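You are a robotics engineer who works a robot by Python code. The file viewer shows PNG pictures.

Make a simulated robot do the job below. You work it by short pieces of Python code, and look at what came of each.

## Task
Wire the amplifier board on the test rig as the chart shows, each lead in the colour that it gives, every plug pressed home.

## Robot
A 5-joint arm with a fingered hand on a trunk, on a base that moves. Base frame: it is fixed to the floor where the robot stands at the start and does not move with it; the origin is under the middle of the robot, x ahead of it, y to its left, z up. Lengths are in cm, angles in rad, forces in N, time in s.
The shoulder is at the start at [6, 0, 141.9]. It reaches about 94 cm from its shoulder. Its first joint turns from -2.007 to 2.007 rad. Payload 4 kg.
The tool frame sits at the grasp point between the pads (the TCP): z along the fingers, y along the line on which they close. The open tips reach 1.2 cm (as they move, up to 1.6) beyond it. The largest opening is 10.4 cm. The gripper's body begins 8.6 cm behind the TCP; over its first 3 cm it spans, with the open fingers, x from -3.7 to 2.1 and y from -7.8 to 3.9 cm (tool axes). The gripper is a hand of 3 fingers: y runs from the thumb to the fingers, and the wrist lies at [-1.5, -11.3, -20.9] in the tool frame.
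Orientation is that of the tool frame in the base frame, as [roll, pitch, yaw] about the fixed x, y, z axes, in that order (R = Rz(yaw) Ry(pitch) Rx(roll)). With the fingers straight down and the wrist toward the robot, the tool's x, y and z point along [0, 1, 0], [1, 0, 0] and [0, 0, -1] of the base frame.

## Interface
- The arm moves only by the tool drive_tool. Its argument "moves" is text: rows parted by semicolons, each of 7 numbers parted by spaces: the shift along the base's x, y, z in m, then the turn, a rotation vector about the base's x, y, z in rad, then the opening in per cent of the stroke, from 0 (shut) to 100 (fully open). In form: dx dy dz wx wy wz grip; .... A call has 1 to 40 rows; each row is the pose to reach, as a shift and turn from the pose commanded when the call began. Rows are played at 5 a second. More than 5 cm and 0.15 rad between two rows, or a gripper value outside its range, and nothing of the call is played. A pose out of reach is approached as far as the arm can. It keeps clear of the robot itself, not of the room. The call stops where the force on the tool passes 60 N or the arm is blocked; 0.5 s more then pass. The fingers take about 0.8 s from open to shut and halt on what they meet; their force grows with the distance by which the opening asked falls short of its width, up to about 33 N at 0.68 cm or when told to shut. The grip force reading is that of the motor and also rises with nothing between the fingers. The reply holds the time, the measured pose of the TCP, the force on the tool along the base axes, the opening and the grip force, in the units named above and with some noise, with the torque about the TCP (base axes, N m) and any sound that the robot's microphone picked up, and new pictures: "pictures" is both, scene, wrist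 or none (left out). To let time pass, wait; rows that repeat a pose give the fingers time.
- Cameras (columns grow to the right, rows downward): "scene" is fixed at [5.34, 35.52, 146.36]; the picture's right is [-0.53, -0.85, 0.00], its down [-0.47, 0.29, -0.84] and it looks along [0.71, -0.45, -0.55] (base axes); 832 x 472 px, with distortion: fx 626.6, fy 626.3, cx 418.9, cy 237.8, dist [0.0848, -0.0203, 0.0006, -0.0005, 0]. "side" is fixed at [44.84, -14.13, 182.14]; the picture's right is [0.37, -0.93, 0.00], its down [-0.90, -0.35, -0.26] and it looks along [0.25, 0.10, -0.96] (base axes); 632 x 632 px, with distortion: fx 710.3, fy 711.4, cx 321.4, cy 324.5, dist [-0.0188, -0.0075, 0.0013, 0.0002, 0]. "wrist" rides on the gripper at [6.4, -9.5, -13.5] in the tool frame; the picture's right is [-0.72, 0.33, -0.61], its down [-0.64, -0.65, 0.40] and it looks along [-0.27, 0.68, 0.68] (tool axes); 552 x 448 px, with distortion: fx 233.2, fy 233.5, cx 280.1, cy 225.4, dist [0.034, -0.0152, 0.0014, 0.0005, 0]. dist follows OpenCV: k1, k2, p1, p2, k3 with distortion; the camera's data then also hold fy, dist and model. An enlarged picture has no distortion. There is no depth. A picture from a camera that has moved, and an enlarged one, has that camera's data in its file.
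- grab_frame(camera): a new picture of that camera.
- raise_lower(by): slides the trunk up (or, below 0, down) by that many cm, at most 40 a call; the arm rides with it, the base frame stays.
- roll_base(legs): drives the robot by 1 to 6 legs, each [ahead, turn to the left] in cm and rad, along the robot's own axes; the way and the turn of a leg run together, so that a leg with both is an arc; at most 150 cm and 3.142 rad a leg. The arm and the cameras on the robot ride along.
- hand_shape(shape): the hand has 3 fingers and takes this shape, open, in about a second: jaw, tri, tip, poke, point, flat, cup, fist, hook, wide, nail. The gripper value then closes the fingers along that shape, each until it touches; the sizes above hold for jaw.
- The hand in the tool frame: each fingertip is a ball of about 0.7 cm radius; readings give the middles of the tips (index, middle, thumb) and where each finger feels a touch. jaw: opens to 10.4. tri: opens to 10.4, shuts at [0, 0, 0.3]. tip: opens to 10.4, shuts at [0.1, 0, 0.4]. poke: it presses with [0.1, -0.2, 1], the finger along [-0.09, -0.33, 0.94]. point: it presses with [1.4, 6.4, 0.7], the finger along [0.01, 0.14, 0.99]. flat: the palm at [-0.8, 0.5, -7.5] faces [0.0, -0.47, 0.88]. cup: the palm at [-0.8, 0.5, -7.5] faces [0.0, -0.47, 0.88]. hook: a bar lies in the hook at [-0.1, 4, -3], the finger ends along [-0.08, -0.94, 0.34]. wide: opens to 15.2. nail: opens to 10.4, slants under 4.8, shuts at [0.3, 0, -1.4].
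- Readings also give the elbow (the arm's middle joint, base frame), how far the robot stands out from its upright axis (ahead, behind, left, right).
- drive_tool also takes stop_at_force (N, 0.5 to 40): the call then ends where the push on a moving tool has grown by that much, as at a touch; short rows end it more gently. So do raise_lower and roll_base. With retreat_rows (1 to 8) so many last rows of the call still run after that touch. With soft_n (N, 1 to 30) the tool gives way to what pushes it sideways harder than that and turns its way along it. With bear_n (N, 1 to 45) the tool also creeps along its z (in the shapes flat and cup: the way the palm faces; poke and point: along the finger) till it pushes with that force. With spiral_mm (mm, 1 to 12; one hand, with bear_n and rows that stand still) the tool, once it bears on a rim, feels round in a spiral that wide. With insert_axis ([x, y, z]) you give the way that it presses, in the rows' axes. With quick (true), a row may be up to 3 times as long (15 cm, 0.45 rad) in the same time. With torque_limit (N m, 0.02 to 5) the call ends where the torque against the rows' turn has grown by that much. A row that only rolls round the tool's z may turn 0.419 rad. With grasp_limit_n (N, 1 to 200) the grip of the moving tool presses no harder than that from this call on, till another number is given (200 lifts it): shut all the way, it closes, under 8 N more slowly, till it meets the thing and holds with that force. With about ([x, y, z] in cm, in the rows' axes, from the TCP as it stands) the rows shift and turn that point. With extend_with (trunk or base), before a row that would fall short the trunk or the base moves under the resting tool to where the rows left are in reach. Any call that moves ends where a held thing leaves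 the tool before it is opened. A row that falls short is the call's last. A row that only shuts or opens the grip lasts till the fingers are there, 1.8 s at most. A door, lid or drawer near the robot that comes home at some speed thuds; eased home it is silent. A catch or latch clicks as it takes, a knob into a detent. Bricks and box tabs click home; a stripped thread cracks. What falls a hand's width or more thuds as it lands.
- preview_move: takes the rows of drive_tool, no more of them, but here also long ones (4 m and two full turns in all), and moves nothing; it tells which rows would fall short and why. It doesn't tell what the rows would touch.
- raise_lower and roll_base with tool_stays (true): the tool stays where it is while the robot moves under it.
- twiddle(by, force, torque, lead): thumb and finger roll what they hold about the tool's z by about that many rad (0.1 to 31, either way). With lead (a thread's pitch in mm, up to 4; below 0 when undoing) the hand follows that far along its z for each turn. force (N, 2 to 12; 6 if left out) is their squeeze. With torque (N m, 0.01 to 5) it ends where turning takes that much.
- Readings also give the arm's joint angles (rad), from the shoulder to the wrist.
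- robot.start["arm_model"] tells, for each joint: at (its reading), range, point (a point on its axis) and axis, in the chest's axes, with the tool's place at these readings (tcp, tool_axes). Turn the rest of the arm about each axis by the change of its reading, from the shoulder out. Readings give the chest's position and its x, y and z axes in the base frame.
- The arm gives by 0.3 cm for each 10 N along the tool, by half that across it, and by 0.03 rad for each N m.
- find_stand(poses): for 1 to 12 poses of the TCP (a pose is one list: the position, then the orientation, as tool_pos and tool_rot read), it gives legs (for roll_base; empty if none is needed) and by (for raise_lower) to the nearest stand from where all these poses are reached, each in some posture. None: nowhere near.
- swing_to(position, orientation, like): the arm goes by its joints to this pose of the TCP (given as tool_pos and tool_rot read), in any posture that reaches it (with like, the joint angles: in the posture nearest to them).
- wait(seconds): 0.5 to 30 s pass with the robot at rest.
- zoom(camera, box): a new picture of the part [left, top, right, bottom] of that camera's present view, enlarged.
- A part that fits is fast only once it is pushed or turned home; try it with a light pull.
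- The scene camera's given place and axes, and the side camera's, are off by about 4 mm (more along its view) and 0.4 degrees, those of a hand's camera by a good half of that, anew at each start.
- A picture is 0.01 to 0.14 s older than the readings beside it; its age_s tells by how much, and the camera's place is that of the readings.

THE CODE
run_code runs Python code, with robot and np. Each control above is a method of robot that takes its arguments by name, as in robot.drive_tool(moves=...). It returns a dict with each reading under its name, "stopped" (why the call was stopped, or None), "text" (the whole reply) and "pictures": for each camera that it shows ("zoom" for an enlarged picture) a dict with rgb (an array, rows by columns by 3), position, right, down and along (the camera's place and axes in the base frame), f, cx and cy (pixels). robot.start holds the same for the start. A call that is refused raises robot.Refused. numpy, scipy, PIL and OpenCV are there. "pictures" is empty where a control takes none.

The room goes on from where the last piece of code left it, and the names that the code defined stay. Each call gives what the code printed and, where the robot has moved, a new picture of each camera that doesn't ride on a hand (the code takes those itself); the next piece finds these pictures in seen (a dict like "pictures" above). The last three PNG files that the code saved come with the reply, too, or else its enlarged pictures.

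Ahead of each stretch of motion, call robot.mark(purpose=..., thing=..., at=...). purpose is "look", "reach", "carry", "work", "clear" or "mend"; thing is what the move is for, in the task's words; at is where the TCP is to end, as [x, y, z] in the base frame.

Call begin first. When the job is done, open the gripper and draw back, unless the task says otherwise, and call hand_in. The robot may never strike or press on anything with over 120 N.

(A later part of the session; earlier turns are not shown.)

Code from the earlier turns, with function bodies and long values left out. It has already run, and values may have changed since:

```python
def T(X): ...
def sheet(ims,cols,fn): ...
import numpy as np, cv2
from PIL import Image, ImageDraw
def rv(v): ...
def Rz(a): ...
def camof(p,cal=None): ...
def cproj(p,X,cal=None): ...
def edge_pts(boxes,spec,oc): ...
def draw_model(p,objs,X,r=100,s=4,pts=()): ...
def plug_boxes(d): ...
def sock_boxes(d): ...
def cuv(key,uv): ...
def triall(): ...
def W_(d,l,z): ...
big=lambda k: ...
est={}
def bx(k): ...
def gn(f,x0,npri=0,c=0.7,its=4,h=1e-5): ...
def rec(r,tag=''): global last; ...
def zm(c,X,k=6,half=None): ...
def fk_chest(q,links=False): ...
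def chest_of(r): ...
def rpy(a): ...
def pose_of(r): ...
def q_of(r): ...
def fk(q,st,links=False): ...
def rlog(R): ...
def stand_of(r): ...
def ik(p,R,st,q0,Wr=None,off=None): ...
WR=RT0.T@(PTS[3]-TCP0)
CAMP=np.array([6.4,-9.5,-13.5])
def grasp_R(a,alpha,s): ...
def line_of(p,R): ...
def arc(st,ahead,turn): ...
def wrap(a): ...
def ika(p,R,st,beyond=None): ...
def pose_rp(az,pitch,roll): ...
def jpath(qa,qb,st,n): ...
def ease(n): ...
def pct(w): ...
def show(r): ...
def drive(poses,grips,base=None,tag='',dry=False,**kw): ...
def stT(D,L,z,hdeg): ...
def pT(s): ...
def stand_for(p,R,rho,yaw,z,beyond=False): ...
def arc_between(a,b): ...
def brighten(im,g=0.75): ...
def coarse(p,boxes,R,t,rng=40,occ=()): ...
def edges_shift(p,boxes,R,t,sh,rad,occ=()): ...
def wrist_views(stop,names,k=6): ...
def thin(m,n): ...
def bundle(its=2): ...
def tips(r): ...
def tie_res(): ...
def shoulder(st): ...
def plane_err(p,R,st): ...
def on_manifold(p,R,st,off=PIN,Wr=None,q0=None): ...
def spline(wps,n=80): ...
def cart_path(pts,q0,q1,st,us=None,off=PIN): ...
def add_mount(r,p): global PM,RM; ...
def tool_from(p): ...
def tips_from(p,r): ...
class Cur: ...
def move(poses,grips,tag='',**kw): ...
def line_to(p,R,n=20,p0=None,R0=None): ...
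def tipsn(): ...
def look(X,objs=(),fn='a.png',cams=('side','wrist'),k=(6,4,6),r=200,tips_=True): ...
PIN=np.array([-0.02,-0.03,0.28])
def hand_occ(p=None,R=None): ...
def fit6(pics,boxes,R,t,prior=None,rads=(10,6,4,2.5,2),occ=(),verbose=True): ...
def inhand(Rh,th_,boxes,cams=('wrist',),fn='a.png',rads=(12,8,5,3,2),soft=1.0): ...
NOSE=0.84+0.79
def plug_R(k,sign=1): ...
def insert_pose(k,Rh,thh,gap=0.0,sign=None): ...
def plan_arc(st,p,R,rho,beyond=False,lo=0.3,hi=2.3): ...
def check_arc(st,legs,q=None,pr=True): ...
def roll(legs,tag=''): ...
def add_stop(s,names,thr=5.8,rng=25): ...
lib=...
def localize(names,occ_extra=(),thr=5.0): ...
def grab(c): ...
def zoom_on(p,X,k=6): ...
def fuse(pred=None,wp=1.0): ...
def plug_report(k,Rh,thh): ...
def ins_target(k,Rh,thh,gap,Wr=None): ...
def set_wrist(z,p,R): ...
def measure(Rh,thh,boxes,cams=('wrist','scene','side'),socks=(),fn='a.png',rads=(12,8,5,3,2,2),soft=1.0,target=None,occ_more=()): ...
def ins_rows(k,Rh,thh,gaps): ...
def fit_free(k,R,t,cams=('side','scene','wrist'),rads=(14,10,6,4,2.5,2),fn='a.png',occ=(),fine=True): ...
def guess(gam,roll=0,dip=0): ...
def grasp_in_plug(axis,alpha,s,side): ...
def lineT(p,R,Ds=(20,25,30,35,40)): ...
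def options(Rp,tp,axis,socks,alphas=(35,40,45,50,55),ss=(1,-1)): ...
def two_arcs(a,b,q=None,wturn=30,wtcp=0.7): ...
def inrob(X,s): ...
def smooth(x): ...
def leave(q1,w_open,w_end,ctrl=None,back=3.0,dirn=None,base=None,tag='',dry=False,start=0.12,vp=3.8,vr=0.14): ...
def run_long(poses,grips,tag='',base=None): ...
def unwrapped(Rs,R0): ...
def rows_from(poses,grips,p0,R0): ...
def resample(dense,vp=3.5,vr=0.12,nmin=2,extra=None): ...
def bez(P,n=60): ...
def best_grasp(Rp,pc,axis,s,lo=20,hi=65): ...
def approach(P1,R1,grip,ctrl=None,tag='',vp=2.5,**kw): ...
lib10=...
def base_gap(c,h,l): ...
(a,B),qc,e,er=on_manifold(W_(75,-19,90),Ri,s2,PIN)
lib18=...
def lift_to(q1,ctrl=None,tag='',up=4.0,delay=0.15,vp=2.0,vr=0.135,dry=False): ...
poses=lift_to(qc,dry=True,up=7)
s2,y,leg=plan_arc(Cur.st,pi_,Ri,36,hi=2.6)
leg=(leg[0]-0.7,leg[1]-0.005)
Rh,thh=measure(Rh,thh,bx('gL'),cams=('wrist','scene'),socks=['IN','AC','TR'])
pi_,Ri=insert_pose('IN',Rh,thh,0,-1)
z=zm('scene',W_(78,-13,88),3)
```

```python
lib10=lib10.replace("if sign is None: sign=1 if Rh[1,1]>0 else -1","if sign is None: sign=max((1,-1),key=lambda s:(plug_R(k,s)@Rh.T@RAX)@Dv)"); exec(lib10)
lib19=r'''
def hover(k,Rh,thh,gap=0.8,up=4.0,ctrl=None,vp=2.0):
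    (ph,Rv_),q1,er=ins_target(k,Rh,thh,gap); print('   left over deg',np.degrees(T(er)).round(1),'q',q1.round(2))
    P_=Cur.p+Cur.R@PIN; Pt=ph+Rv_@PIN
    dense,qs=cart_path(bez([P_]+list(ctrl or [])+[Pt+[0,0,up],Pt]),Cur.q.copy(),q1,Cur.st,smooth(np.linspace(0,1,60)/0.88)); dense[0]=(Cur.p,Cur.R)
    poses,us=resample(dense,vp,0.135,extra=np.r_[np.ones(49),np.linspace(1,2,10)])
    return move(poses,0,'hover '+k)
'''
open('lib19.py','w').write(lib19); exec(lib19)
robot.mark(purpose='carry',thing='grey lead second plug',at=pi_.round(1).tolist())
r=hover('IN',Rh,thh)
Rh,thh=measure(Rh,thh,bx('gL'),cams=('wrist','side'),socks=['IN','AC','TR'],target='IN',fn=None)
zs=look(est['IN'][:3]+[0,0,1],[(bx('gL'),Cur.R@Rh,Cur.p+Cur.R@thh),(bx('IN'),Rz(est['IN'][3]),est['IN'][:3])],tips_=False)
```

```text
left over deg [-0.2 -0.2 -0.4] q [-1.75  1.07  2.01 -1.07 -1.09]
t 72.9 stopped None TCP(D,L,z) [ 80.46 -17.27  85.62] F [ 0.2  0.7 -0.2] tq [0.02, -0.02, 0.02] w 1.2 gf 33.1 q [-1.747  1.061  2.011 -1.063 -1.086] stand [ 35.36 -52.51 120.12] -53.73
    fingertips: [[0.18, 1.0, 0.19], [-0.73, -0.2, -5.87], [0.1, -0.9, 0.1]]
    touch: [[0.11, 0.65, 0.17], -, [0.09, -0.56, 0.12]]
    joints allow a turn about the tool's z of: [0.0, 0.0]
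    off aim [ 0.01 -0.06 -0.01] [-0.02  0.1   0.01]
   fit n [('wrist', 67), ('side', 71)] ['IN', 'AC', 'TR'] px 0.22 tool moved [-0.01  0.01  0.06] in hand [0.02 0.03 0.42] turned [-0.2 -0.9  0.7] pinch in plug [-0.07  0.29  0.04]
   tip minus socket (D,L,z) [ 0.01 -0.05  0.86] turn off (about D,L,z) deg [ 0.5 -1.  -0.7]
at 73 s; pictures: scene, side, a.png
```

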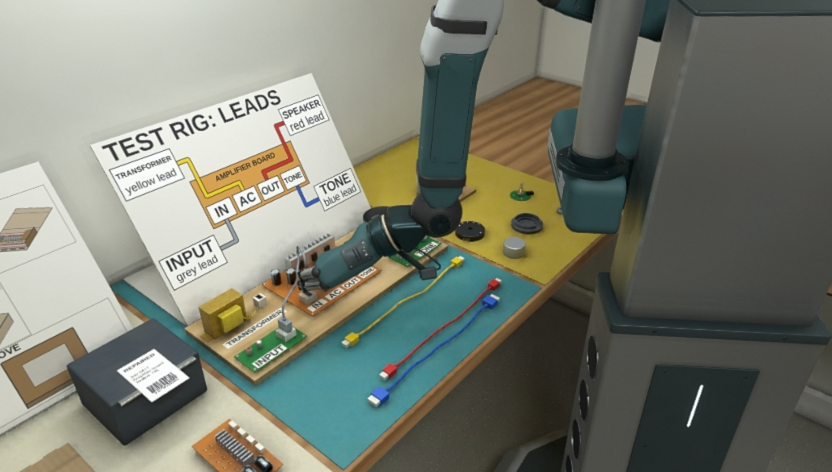

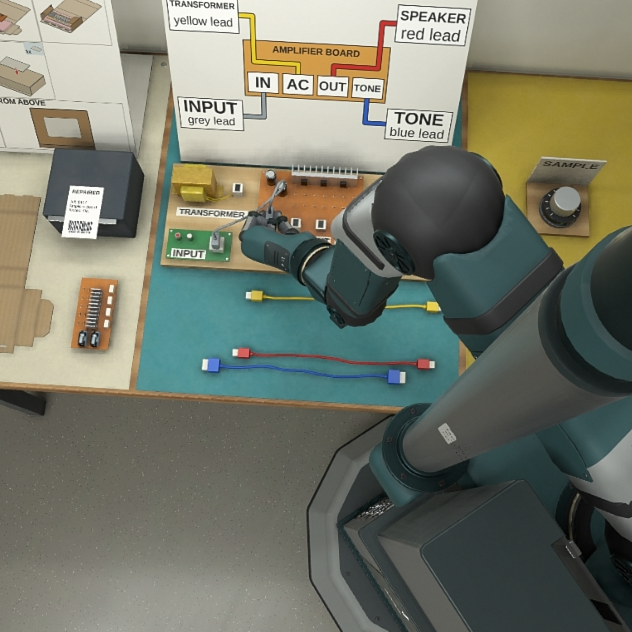

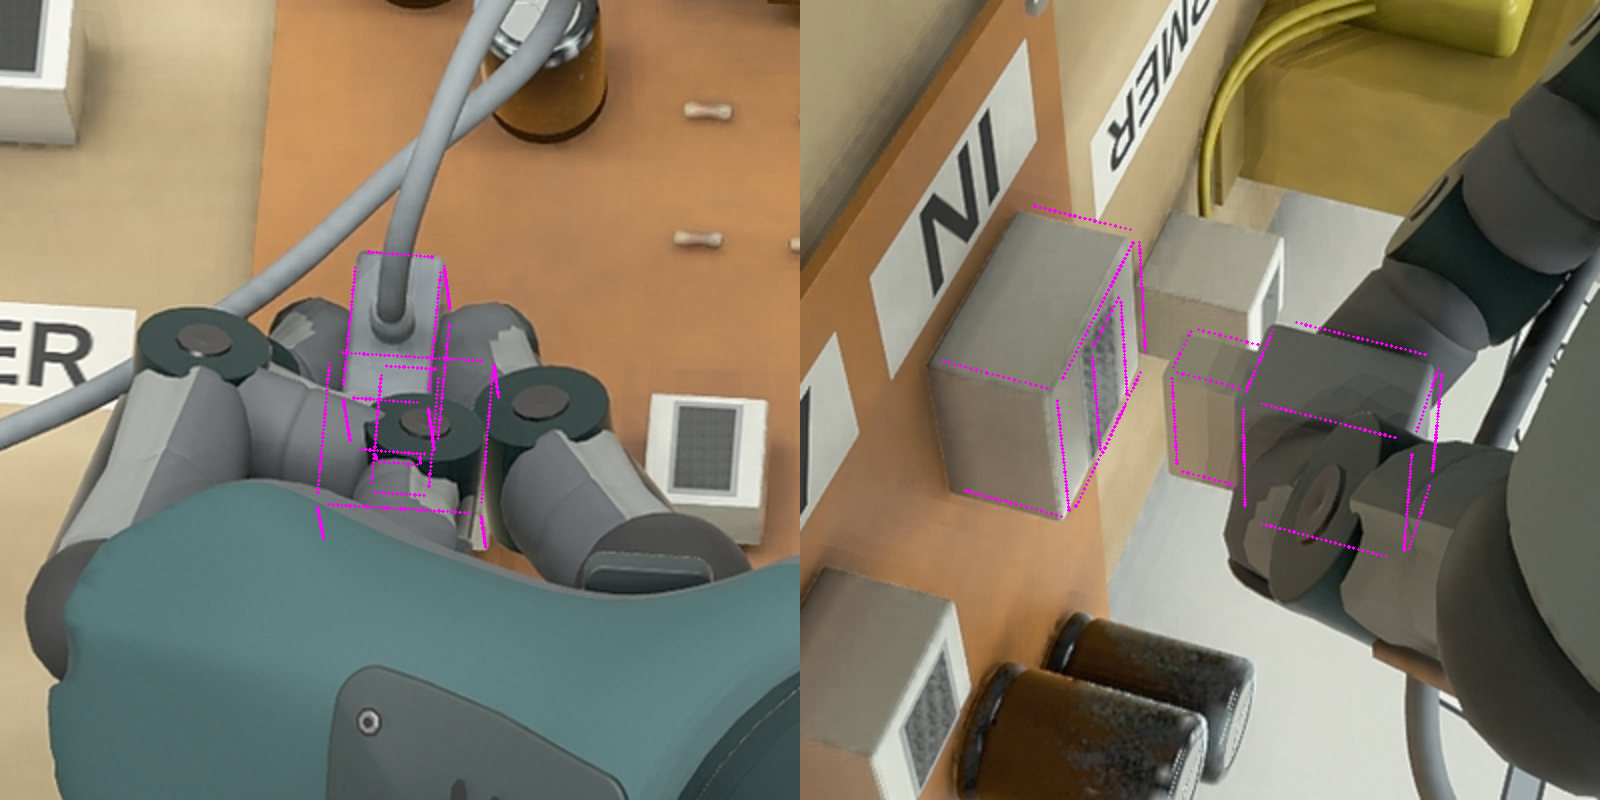

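```python
lib20=r'''
def look(X,objs=(),fn='a.png',cams=('side','wrist'),k=(6,4,6),r=200,tips_=True):
    ims=[];zs={}
    for c in cams:
        z=zoom_on(grab(c),X,{'side':k[0],'wrist':k[1],'scene':k[2]}[c])
        if z is None: continue
        if c=='wrist': set_wrist(z,Cur.p,Cur.R)
        zs[c]=z; z2=dict(z); z2['rgb']=brighten(z['rgb']); ims.append(draw_model(z2,objs,X,r,2 if r>110 else 4,tipsn() if tips_ else ()))
    if fn: sheet(ims,len(ims) if len(ims)<3 else 2,fn)
    return zs
def tip_off(k,Rh,thh): return T(Cur.p+Cur.R@(thh+Rh[:,0]*NOSE)-est[k][:3])
def feed(k,name,Rh,thh,pk,cams,socks=(),deep=1.2):
    g0=tip_off(k,Rh,thh)[2]
    poses=ins_rows(k,Rh,thh,[g for g in (0.75,0.45) if g<g0-0.1]+[0.2,0.0,-0.2,-0.4,-0.6,-0.75])
    robot.mark(purpose='work',thing=name,at=poses[-1][0].round(1).tolist())
    r=move(poses,0,'in '+k,stop_at_force=6)
    Rh,thh=measure(Rh,thh,bx(pk)[:1],cams=cams,socks=socks,target=k)
    o=tip_off(k,Rh,thh)
    if o[2]>-0.1 or np.hypot(o[0],o[1])>0.16: print('NOT IN'); return Rh,thh,None
    base=(Cur.p,Cur.R) if r['stopped'] else poses[-1]
    d=tip_off(k,Rh,thh)[2]+0.23+deep if r['stopped'] else 0.65
    poses=[(base[0]+[0,0,-x],base[1]) for x in list(np.arange(0.2,d,0.2))+[d]*3]
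    r=drive(poses,0,base,'press '+k,stop_at_force=20); fuse()
    Rh,thh=measure(Rh,thh,bx(pk)[:1],cams=cams,socks=socks,target=k)
    return Rh,thh,(None if r['stopped'] else poses[-1])
def pull(k,name,Rh,thh,pk,cams,socks=(),F=None):
    F=last.get('mean force',last['force'])[2] if F is None else F; d=0.33+0.055*F
    robot.mark(purpose='work',thing=name,at=Cur.p.round(1).tolist())
    b=(Cur.p,Cur.R); r=drive([(b[0]+[0,0,x],b[1]) for x in (d*0.45,d*0.8,d,d,d)],0,b,'pull '+k); fuse()
    return measure(Rh,thh,bx(pk)[:1],cams=cams,socks=socks,target=k)
'''
open('lib20.py','w').write(lib20); exec(lib20)
Rh,thh,cmd=feed('IN','grey lead plug into IN socket',Rh,thh,'gL',('wrist','side'),['AC','TR'])
```

```text
left over deg [-0.3 -0.3 -0.6]
t 74.9 stopped stopped in row 7: the force on the tool changed by as much as was asked; the commanded pose now lies on the row's line, as far along as the tool got TCP(D,L,z) [ 80.65 -17.08  84.75] F [-0.9 -0.3  0.2] tq [0.03, 0.0, -0.01] w 1.2 gf 32.7 q [-1.749  1.082  1.988 -1.044 -1.091] stand [ 35.5  -52.47 120.23] -53.76
    fingertips: [[0.18, 1.0, 0.19], [-0.73, -0.2, -5.87], [-0.01, -0.9, 0.07]]
    touch: [[0.13, 0.76, 0.24], -, [-0.04, -0.47, 0.09]]
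    joints allow a turn about the tool's z of: [0.0, 0.0]
    stopped in row 7: the force on the tool changed by as much as was asked; the commanded pose now lies on the row's line, as far along as the tool got
    off aim [0.08 0.06 0.62] [-0.18 -0.14  0.12]
   fit n [('wrist', 38), ('side', 65)] ['AC', 'TR'] px 0.25 tool moved [-0.11 -0.   -0.02] in hand [-0.    0.01  0.37] turned [ 0.8  2.2 -5. ] pinch in plug [-0.07  0.25  0.07]
   tip minus socket (D,L,z) [-0.11 -0.1  -0.1 ] turn off (about D,L,z) deg [-5.   1.4  2. ]
NOT IN
at 75 s; pictures: scene, side, a.png
```

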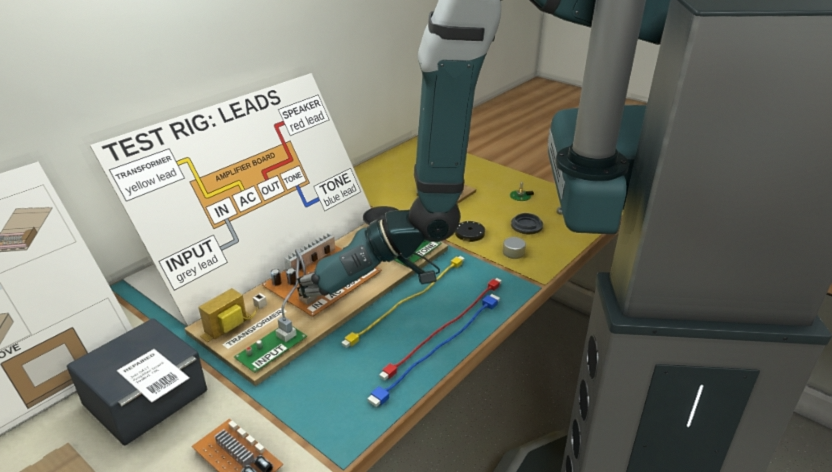

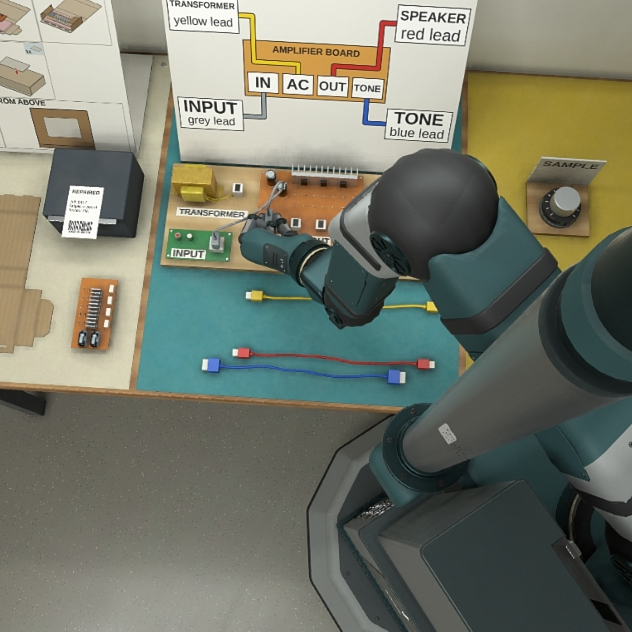

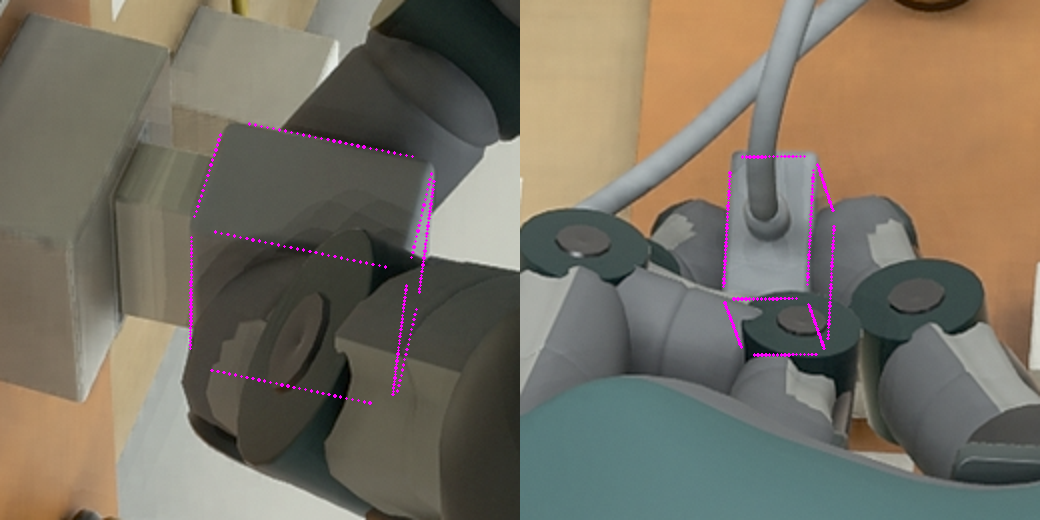

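```python
lib=lib.replace("if kind=='nose' and sg.get(0,0)==-1: continue","if kind=='nose' and sg.get(0,0)==-1: continue\n                    if kind=='shank' and ax!=0: continue"); exec(lib)
def bxs(k,L=0.6):
    b=bx(k); c,h,r,_=b[1]; return [b[0],(np.array([0.84+L/2,0,0]),np.array([L/2,h[1],h[2]]),0.0,'shank')]
Rh,thh=measure(rv([0,0,0.05])@Rh,thh,bxs('gL'),cams=('wrist','side'),socks=['AC','TR'],target='IN',fn=None,rads=(6,4,3,2,2))
z=zoom_on(grab('wrist'),est['IN'][:3]+[0,0,0.5],6); set_wrist(z,Cur.p,Cur.R); z['rgb']=brighten(z['rgb'],0.6)
sheet([draw_model(z,[],est['IN'][:3]+[0,0,0.5],200,2),draw_model(z,[(bx('gL'),Cur.R@Rh,Cur.p+Cur.R@thh),(bx('IN'),Rz(est['IN'][3]),est['IN'][:3])],est['IN'][:3]+[0,0,0.5],200,2)],2,'a.png')
z=zm('scene',est['IN'][:3]+[0,0,0.5]); draw_model(z,[],est['IN'][:3]+[0,0,0.5],100,4).save('b.png')
```

```text
fit n [('wrist', 51), ('side', 64)] ['AC', 'TR'] px 0.23 tool moved [-0.02 -0.01  0.01] in hand [-0.01  0.02  0.38] turned [ 0.  -0.3 -3.2] pinch in plug [-0.07  0.26  0.06]
   tip minus socket (D,L,z) [-0.11 -0.11 -0.09] turn off (about D,L,z) deg [-5.2  1.1  2.2]
at 75 s; pictures: a.png, b.png
```

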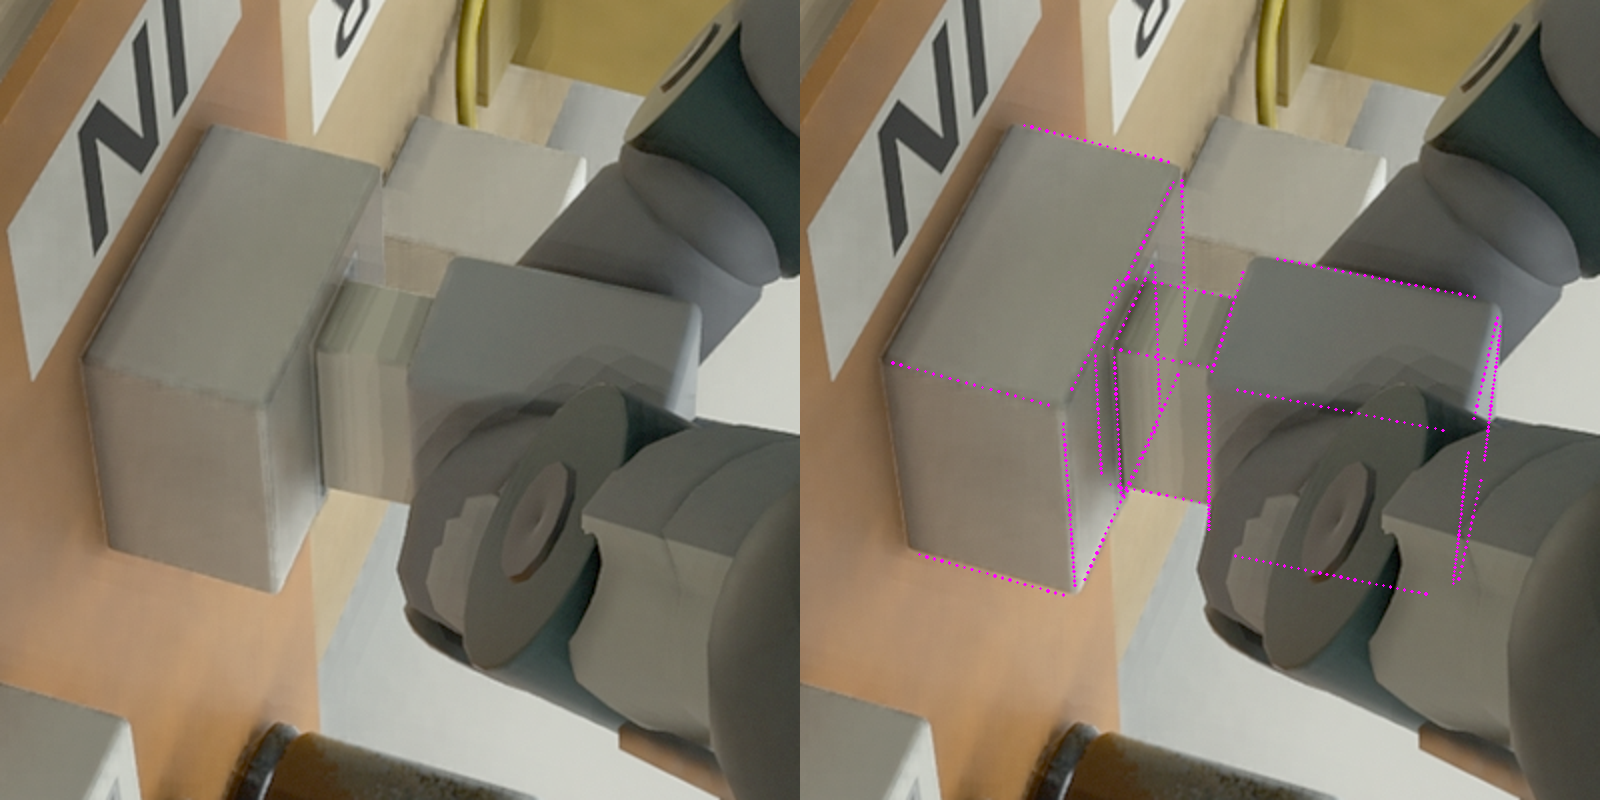

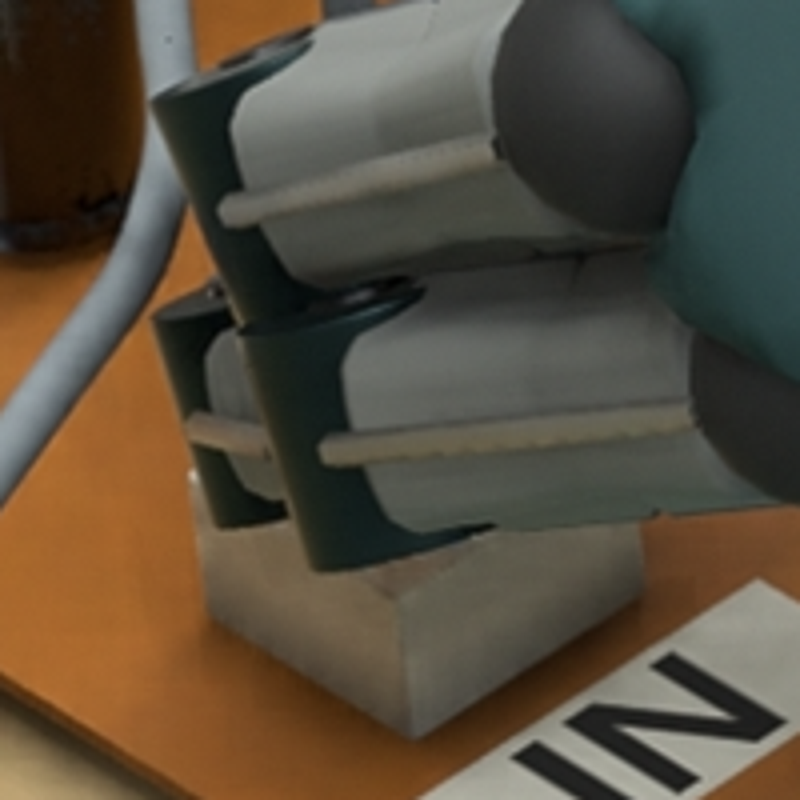

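```python
poses=ins_rows('IN',Rh,thh,[0.0,0.0,-0.15,-0.3,-0.45,-0.6,-0.75,-0.9])
poses[0]=((Cur.p+poses[0][0])/2+[0,0,0.03],rv(0.5*rlog(poses[0][1]@Cur.R.T))@Cur.R)
robot.mark(purpose='work',thing='grey lead plug into IN socket',at=poses[-1][0].round(1).tolist())
r=move(poses,0,'in IN 2',stop_at_force=9)
Rh,thh=measure(Rh,thh,bxs('gL',0.35),cams=('wrist','side'),socks=['AC','TR'],target='IN',rads=(9,6,4,3,2,2))
```

```text
left over deg [0.2 0.2 0.5]
t 76.9 stopped stopped in row 7: the force on the tool changed by as much as was asked; the commanded pose now lies on the row's line, as far along as the tool got TCP(D,L,z) [ 80.65 -17.23  84.58] F [-2.5 -1.7  4.3] tq [-0.01, 0.04, 0.01] w 1.2 gf 32.7 q [-1.745  1.126  1.986 -1.175 -1.026] stand [ 35.45 -52.65 120.03] -53.75
    fingertips: [[0.18, 1.0, 0.19], [-0.73, -0.2, -5.87], [-0.1, -0.88, 0.15]]
    touch: [[0.11, 0.69, 0.18], -, [0.0, -0.38, 0.04]]
    joints allow a turn about the tool's z of: [0.0, 0.0]
    stopped in row 7: the force on the tool changed by as much as was asked; the commanded pose now lies on the row's line, as far along as the tool got
    off aim [ 0.1  -0.05  0.71] [ 0.54 -0.21 -0.02]
   fit n [('wrist', 44), ('side', 64)] ['AC', 'TR'] px 0.29 tool moved [-0.08  0.05  0.11] in hand [-0.1  0.1  0.4] turned [-4.7 -4.7  0.9] pinch in plug [-0.04  0.27  0.  ]
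   tip minus socket (D,L,z) [ 0.23  0.19 -0.  ] turn off (about D,L,z) deg [ 4.3 -5.3  3. ]
at 77 s; pictures: scene, side, a.png
```

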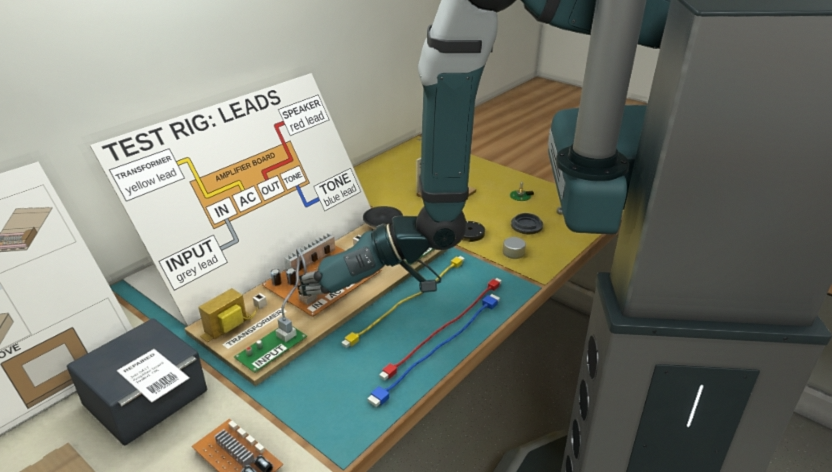

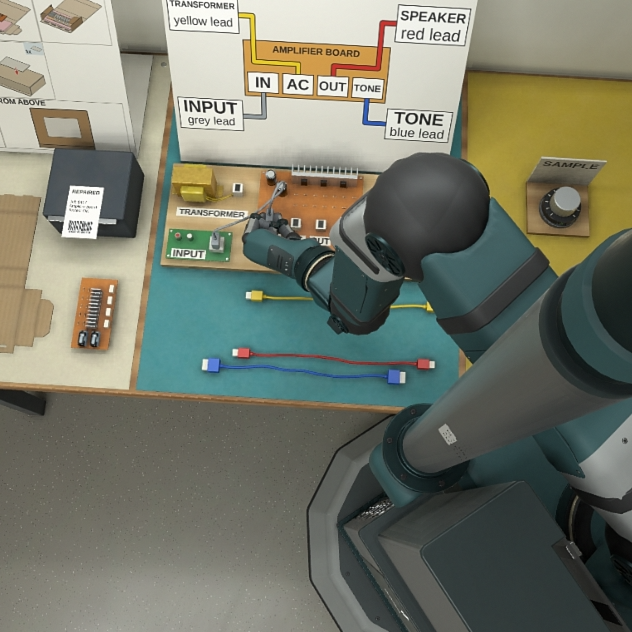

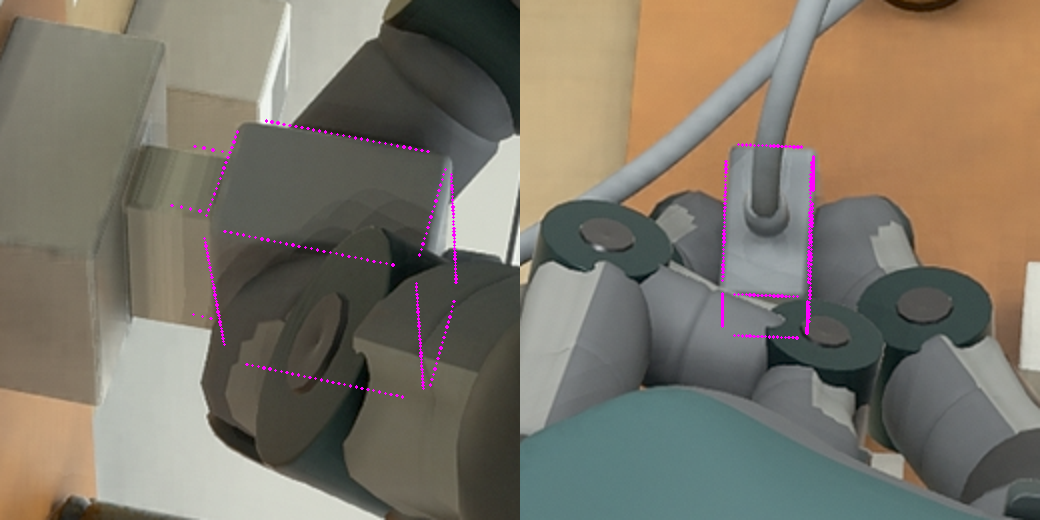

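```python
def multi(Rh,thh,boxes,cams,socks,k,starts):
    import io,contextlib
    best=[]; keep=(Cur.p.copy(),Cur.R.copy(),Cur.st.copy())
    for d in starts:
        Cur.p,Cur.R,Cur.st=[x.copy() for x in keep]
        buf=io.StringIO()
        with contextlib.redirect_stdout(buf): a,b=measure(rv(np.radians(d))@Rh,thh,boxes,cams=cams,socks=socks,target=k,fn=None,rads=(6,4,3,2,2))
        print(d,buf.getvalue().replace('\n',' ')[3:]); best.append((a,b,Cur.p.copy(),Cur.R.copy()))
    return best
fuse()
B=multi(Rh,np.array([0,0.03,0.38]),bxs('gL',0.6),('wrist','side'),['AC','TR','IN'],'IN',[(4,4,0),(4,4,-4),(0,4,0),(6,2,2)])
z=zoom_on(grab('wrist'),est['IN'][:3]+[0,0,0.5],6); set_wrist(z,Cur.p,Cur.R); z['rgb']=brighten(z['rgb'],0.6)
Rh,thh=B[-1][:2]
sheet([draw_model(z,[],est['IN'][:3]+[0,0,0.5],200,2),draw_model(z,[(bx('gL'),Cur.R@Rh,Cur.p+Cur.R@thh),(bx('IN'),Rz(est['IN'][3]),est['IN'][:3])],est['IN'][:3]+[0,0,0.5],200,2)],2,'a.png')
```

```text
(4, 4, 0) fit n [('wrist', 52), ('side', 69)] ['AC', 'TR'] px 0.3 tool moved [-0.07  0.05  0.02] in hand [-0.11  0.08  0.4 ] turned [-1.  -3.8 -0.9] pinch in plug [-0.03  0.27  0.02]    tip minus socket (D,L,z) [ 0.24  0.1  -0.09] turn off (about D,L,z) deg [ 1.8 -4.7  1.2] 
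(4, 4, -4) fit n [('wrist', 53), ('side', 69)] ['AC', 'TR'] px 0.29 tool moved [-0.07  0.05  0.02] in hand [-0.1   0.08  0.4 ] turned [-0.8 -3.4  2.8] pinch in plug [-0.03  0.27  0.02]    tip minus socket (D,L,z) [ 0.23  0.08 -0.1 ] turn off (about D,L,z) deg [ 1.4 -4.3  1.3] 
(0, 4, 0) fit n [('wrist', 54), ('side', 72)] ['AC', 'TR'] px 0.28 tool moved [-0.07  0.04  0.02] in hand [-0.1   0.08  0.4 ] turned [ 3.5 -2.8 -1.7] pinch in plug [-0.04  0.27  0.02]    tip minus socket (D,L,z) [ 0.21  0.06 -0.1 ] turn off (about D,L,z) deg [ 0.9 -3.7  1.4] 
(6, 2, 2) fit n [('wrist', 53), ('side', 68)] ['AC', 'TR'] px 0.32 tool moved [-0.07  0.05  0.02] in hand [-0.11  0.08  0.4 ] turned [-2.8 -1.7 -2.7] pinch in plug [-0.04  0.28  0.02]    tip minus socket (D,L,z) [ 0.25  0.1  -0.09] turn off (about D,L,z) deg [ 1.7 -4.8  1. ]
at 77 s; pictures: a.png
```

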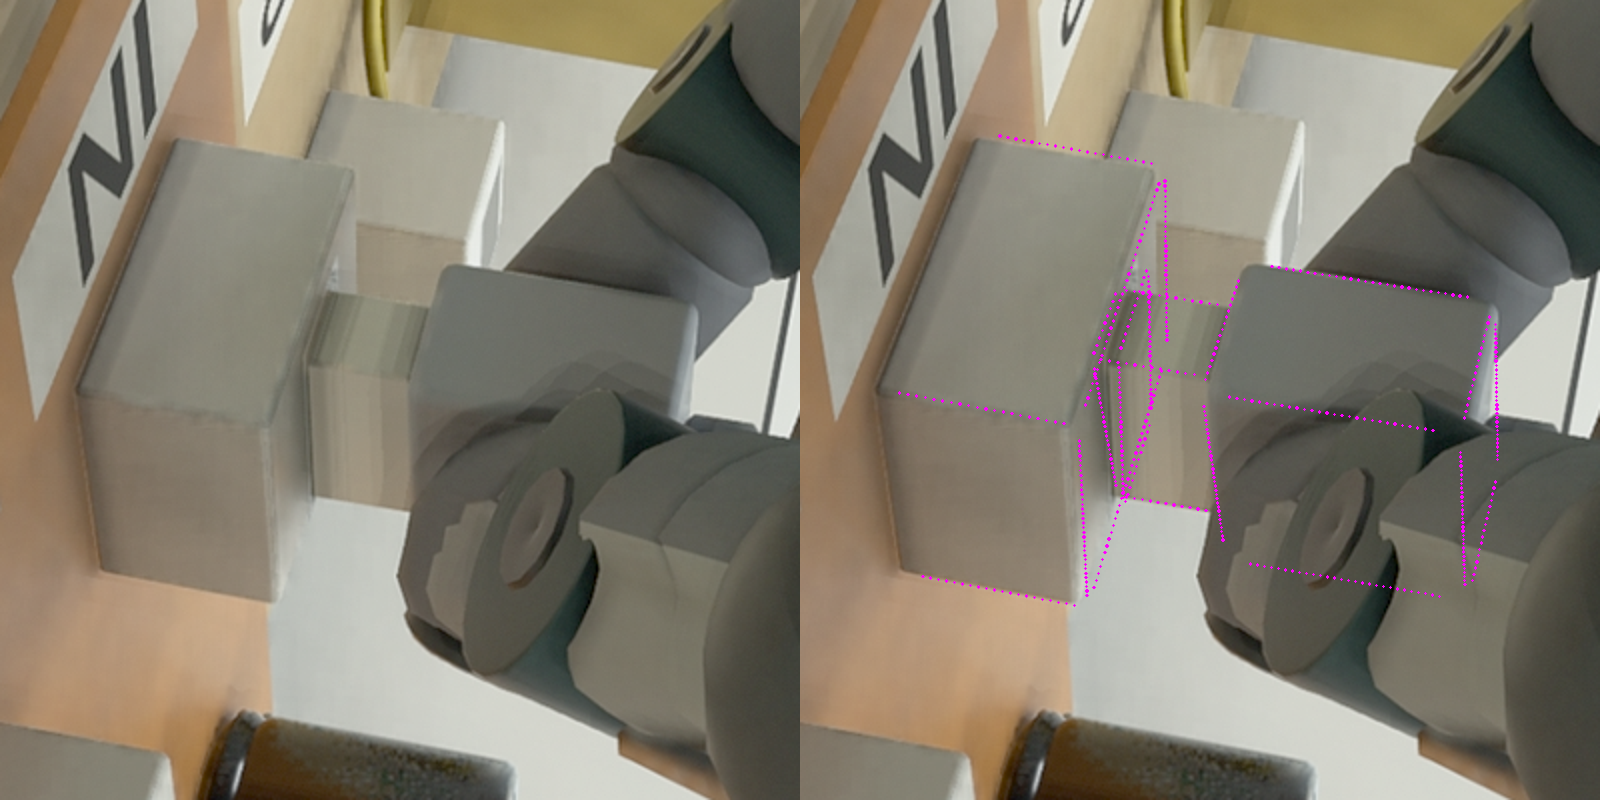

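```python
zw=z; Xc=est['IN'][:3]+[0,0,0.5]; uw,vw=np.round(cproj(zw,Xc)[0]).astype(int)
zs_=zm('side',est['IN'][:3]+[0,0,1.5]); zs_['rgb']=brighten(zs_['rgb'],0.8); Xs=est['IN'][:3]+[0,0,1.5]; us_,vs_=np.round(cproj(zs_,Xs)[0]).astype(int)
draw_model(zs_,[],Xs,100,6).save('a.png')
im=Image.fromarray(zw['rgb']).crop((uw-80,vw-130,uw+170,vw+120)).resize((1250,1250),Image.BICUBIC)
from PIL import ImageOps
ImageOps.autocontrast(im,cutoff=0.5).save('b.png')
```

```text
at 77 s; pictures: a.png, b.png
```

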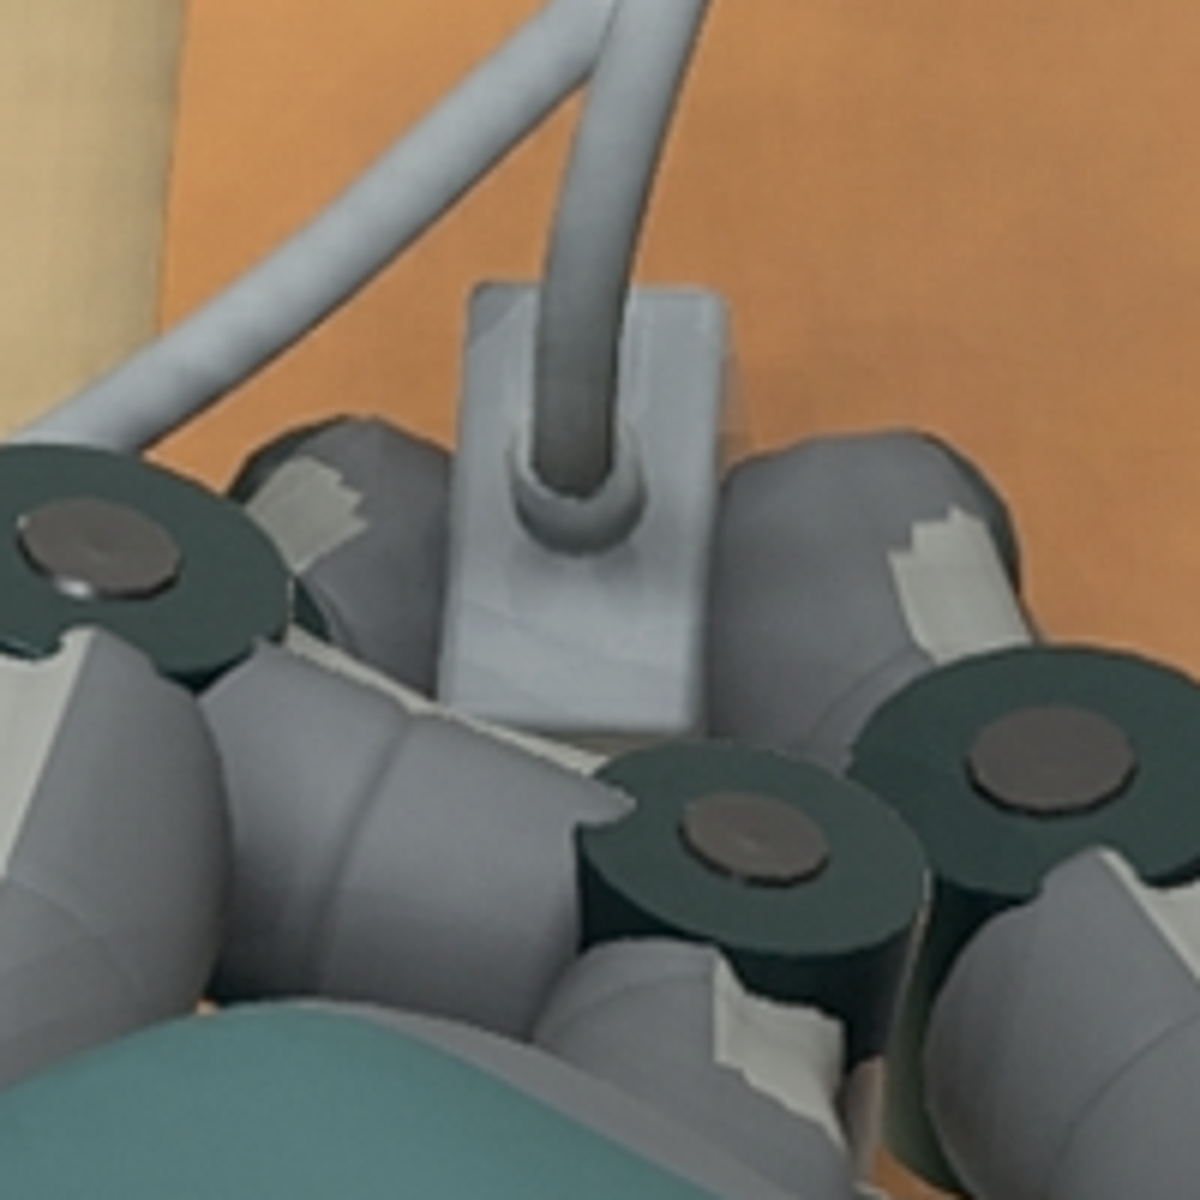

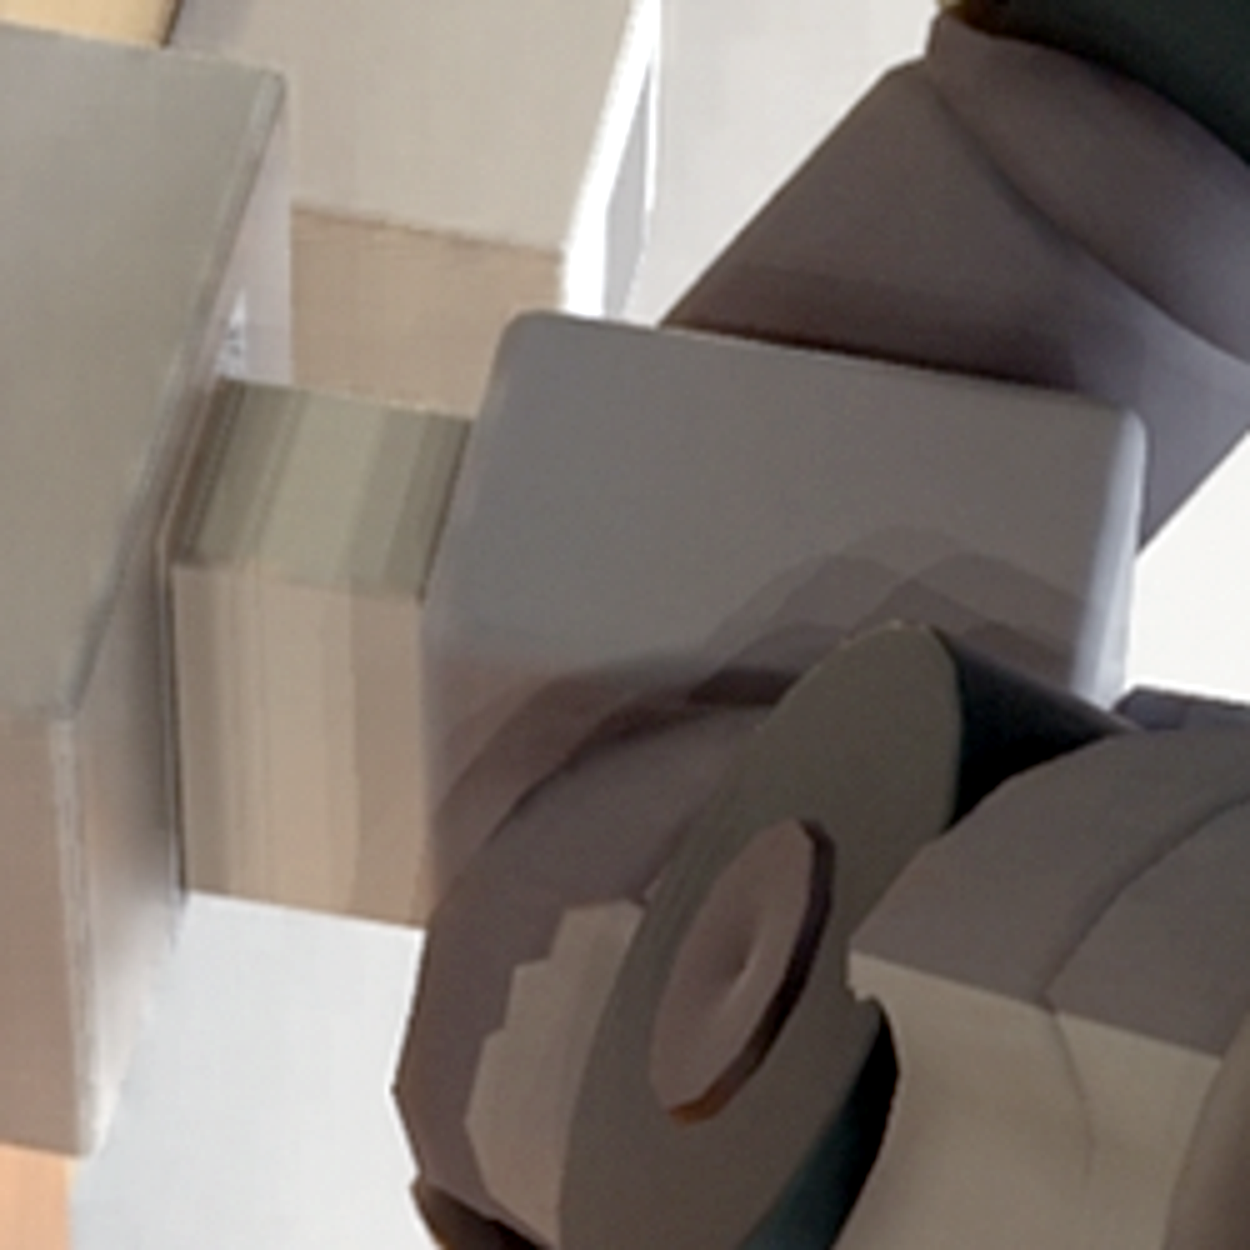

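```python
def line_res(z,boxes,R,t,e,pts):
    oc=R.T@(camof(z)[0]-t); b,ax,s1,s2,sil=e
    uv=cproj(z,edge_pts(boxes,[(b,ax,s1,s2,-.8,sil),(b,ax,s1,s2,.8,sil)],oc)@R.T+t); d=uv[1]-uv[0]; n=np.array([-d[1],d[0]])/np.linalg.norm(d)
    return (np.array(pts)-uv[0])@n
cw=lambda P:[((a+.5)/5-.5+uw-80,(b+.5)/5-.5+vw-130) for a,b in P]
cs=lambda P:[((a+.5)/6-.5+us_-100,(b+.5)/6-.5+vs_-100) for a,b in P]
LW=[((0,0,1,1,1),[(560,313),(1100,405)]),((0,2,1,1,1),[(500,338),(432,575)]),((0,1,-1,1,1),[(421,640),(429,890)]),((0,1,1,-1,1),[(1146,440),(1127,680)]),
    ((1,0,1,1,1),[(235,380),(465,418)]),((1,0,1,-1,0),[(180,564),(415,598)]),((1,0,-1,-1,1),[(200,890),(415,927)])]
LK=[((0,2,-1,1,1),[(0,27),(270,70)]),((0,2,1,-1,1),[(0,1143),(70,1155)]),((0,2,-1,-1,0),[(0,708),(55,718)]),((0,0,1,1,1),[(287,100),(291,360)]),((0,1,1,1,1),[(172,950),(105,1125)]),((0,0,-1,1,0),[(62,740),(88,1130)]),((0,1,1,-1,0),[(270,100),(80,680)])]
LS=[((0,2,-1,-1,1),[(490,281),(700,288)]),((0,1,1,-1,1),[(467,310),(439,690)]),((0,1,-1,-1,0),[(724,310),(697,710)]),((0,2,-1,1,0),[(520,722),(680,729)]),((0,0,-1,-1,1),[(732,320),(752,440)])]
fuse(); pA,RA=Cur.p.copy(),Cur.R.copy(); Rk=Rz(est['IN'][3]); tk=est['IN'][:3]; Rp0=plug_R('IN',-1); tp0=tk+[0,0,NOSE]
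def f(x):
    set_wrist(zw,pA+x[:3],rv(x[3:6])@RA); R=rv(x[9:])@Rp0; t=tp0+x[6:9]
    return np.concatenate([line_res(zw,bx('gL'),R,t,e,cw(P)) for e,P in LW]+[line_res(zw,bx('IN'),Rk,tk,e,cw(P)) for e,P in LK]+[line_res(zs_,bx('gL'),R,t,e,cs(P)) for e,P in LS]+[x[:3]/.1,x[3:6]/.0015])
x,res,C=gn(f,np.zeros(12),6,c=1.0,its=5); print(res.round(1))
R=rv(x[9:])@Rp0; t=tp0+x[6:9]; print('tool',T(x[:3]),'tip',T(t+R[:,0]*NOSE-tk),'turn',np.degrees(T(x[9:])),'sd',np.sqrt(np.diag(C))[6:9].round(2),np.degrees(np.sqrt(np.diag(C))[9:]).round(1))
Cur.p,Cur.R=pA+x[:3],rv(x[3:6])@RA; Rh=Cur.R.T@R; thh=Cur.R.T@(t-Cur.p); print(thh)
```

```text
[ 0.7  0.3 -0.5 -0.3  0.9  0.1 -0.   0.  -0.1  0.  -1.5 -0.4  0.4  0.5  2.   0.9 -2.1 -2.3  0.4  0.4 -0.4 -0.3  2.  -0.2  0.9  0.2 -0.7  0.4  0.4  0.6 -0.1
  0.4 -0.6 -0.3  0.  -0.1 -0.5 -0.6 -1.1  0.2  1.   0.   0.2 -0.3]
tool [-0.102  0.051  0.102] tip [ 0.089  0.007 -0.036] turn [-0.065 -1.433  1.213] sd [0.01 0.01 0.01] [0.6 0.5 0.5]
[-0.081  0.044  0.387]
at 77 s; pictures: none, as the robot has not moved
```

```python
b=(Cur.p.copy(),Cur.R.copy())
poses=[(b[0]+W_(*d),b[1]) for d in [(-0.07,-0.03,0.05),(-0.14,-0.04,0.05),(-0.15,-0.04,0.0),(-0.15,-0.04,-0.12),(-0.15,-0.04,-0.25),(-0.15,-0.04,-0.25)]]
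robot.mark(purpose='work',thing='grey lead plug into IN socket',at=poses[-1][0].round(1).tolist())
r=drive(poses,0,b,'slide IN'); cmd=poses[-1]; fuse(); print(T(Cur.p-b[0]))
zw=zoom_on(grab('wrist'),Xc,6); set_wrist(zw,Cur.p,Cur.R); zw['rgb']=brighten(zw['rgb'],0.6)
draw_model(zw,[],Xc,200,3).save('a.png')
```

```text
t 78.1 stopped None TCP(D,L,z) [ 80.49 -17.32  84.55] F [-2.9  0.1  7.2] tq [0.02, -0.03, 0.0] w 1.13 gf 32.9 q [-1.745  1.127  1.988 -1.173 -1.026] stand [ 35.39 -52.62 120.15] -53.76
    fingertips: [[0.08, 1.04, 0.3], [-0.73, -0.2, -5.87], [-0.06, -0.8, 0.02]]
    touch: [[0.13, 0.74, 0.19], -, [-0.04, -0.36, 0.12]]
    joints allow a turn about the tool's z of: [0.0, 0.0]
[-0.054 -0.064 -0.151]
at 78 s; pictures: scene, side, a.png
```

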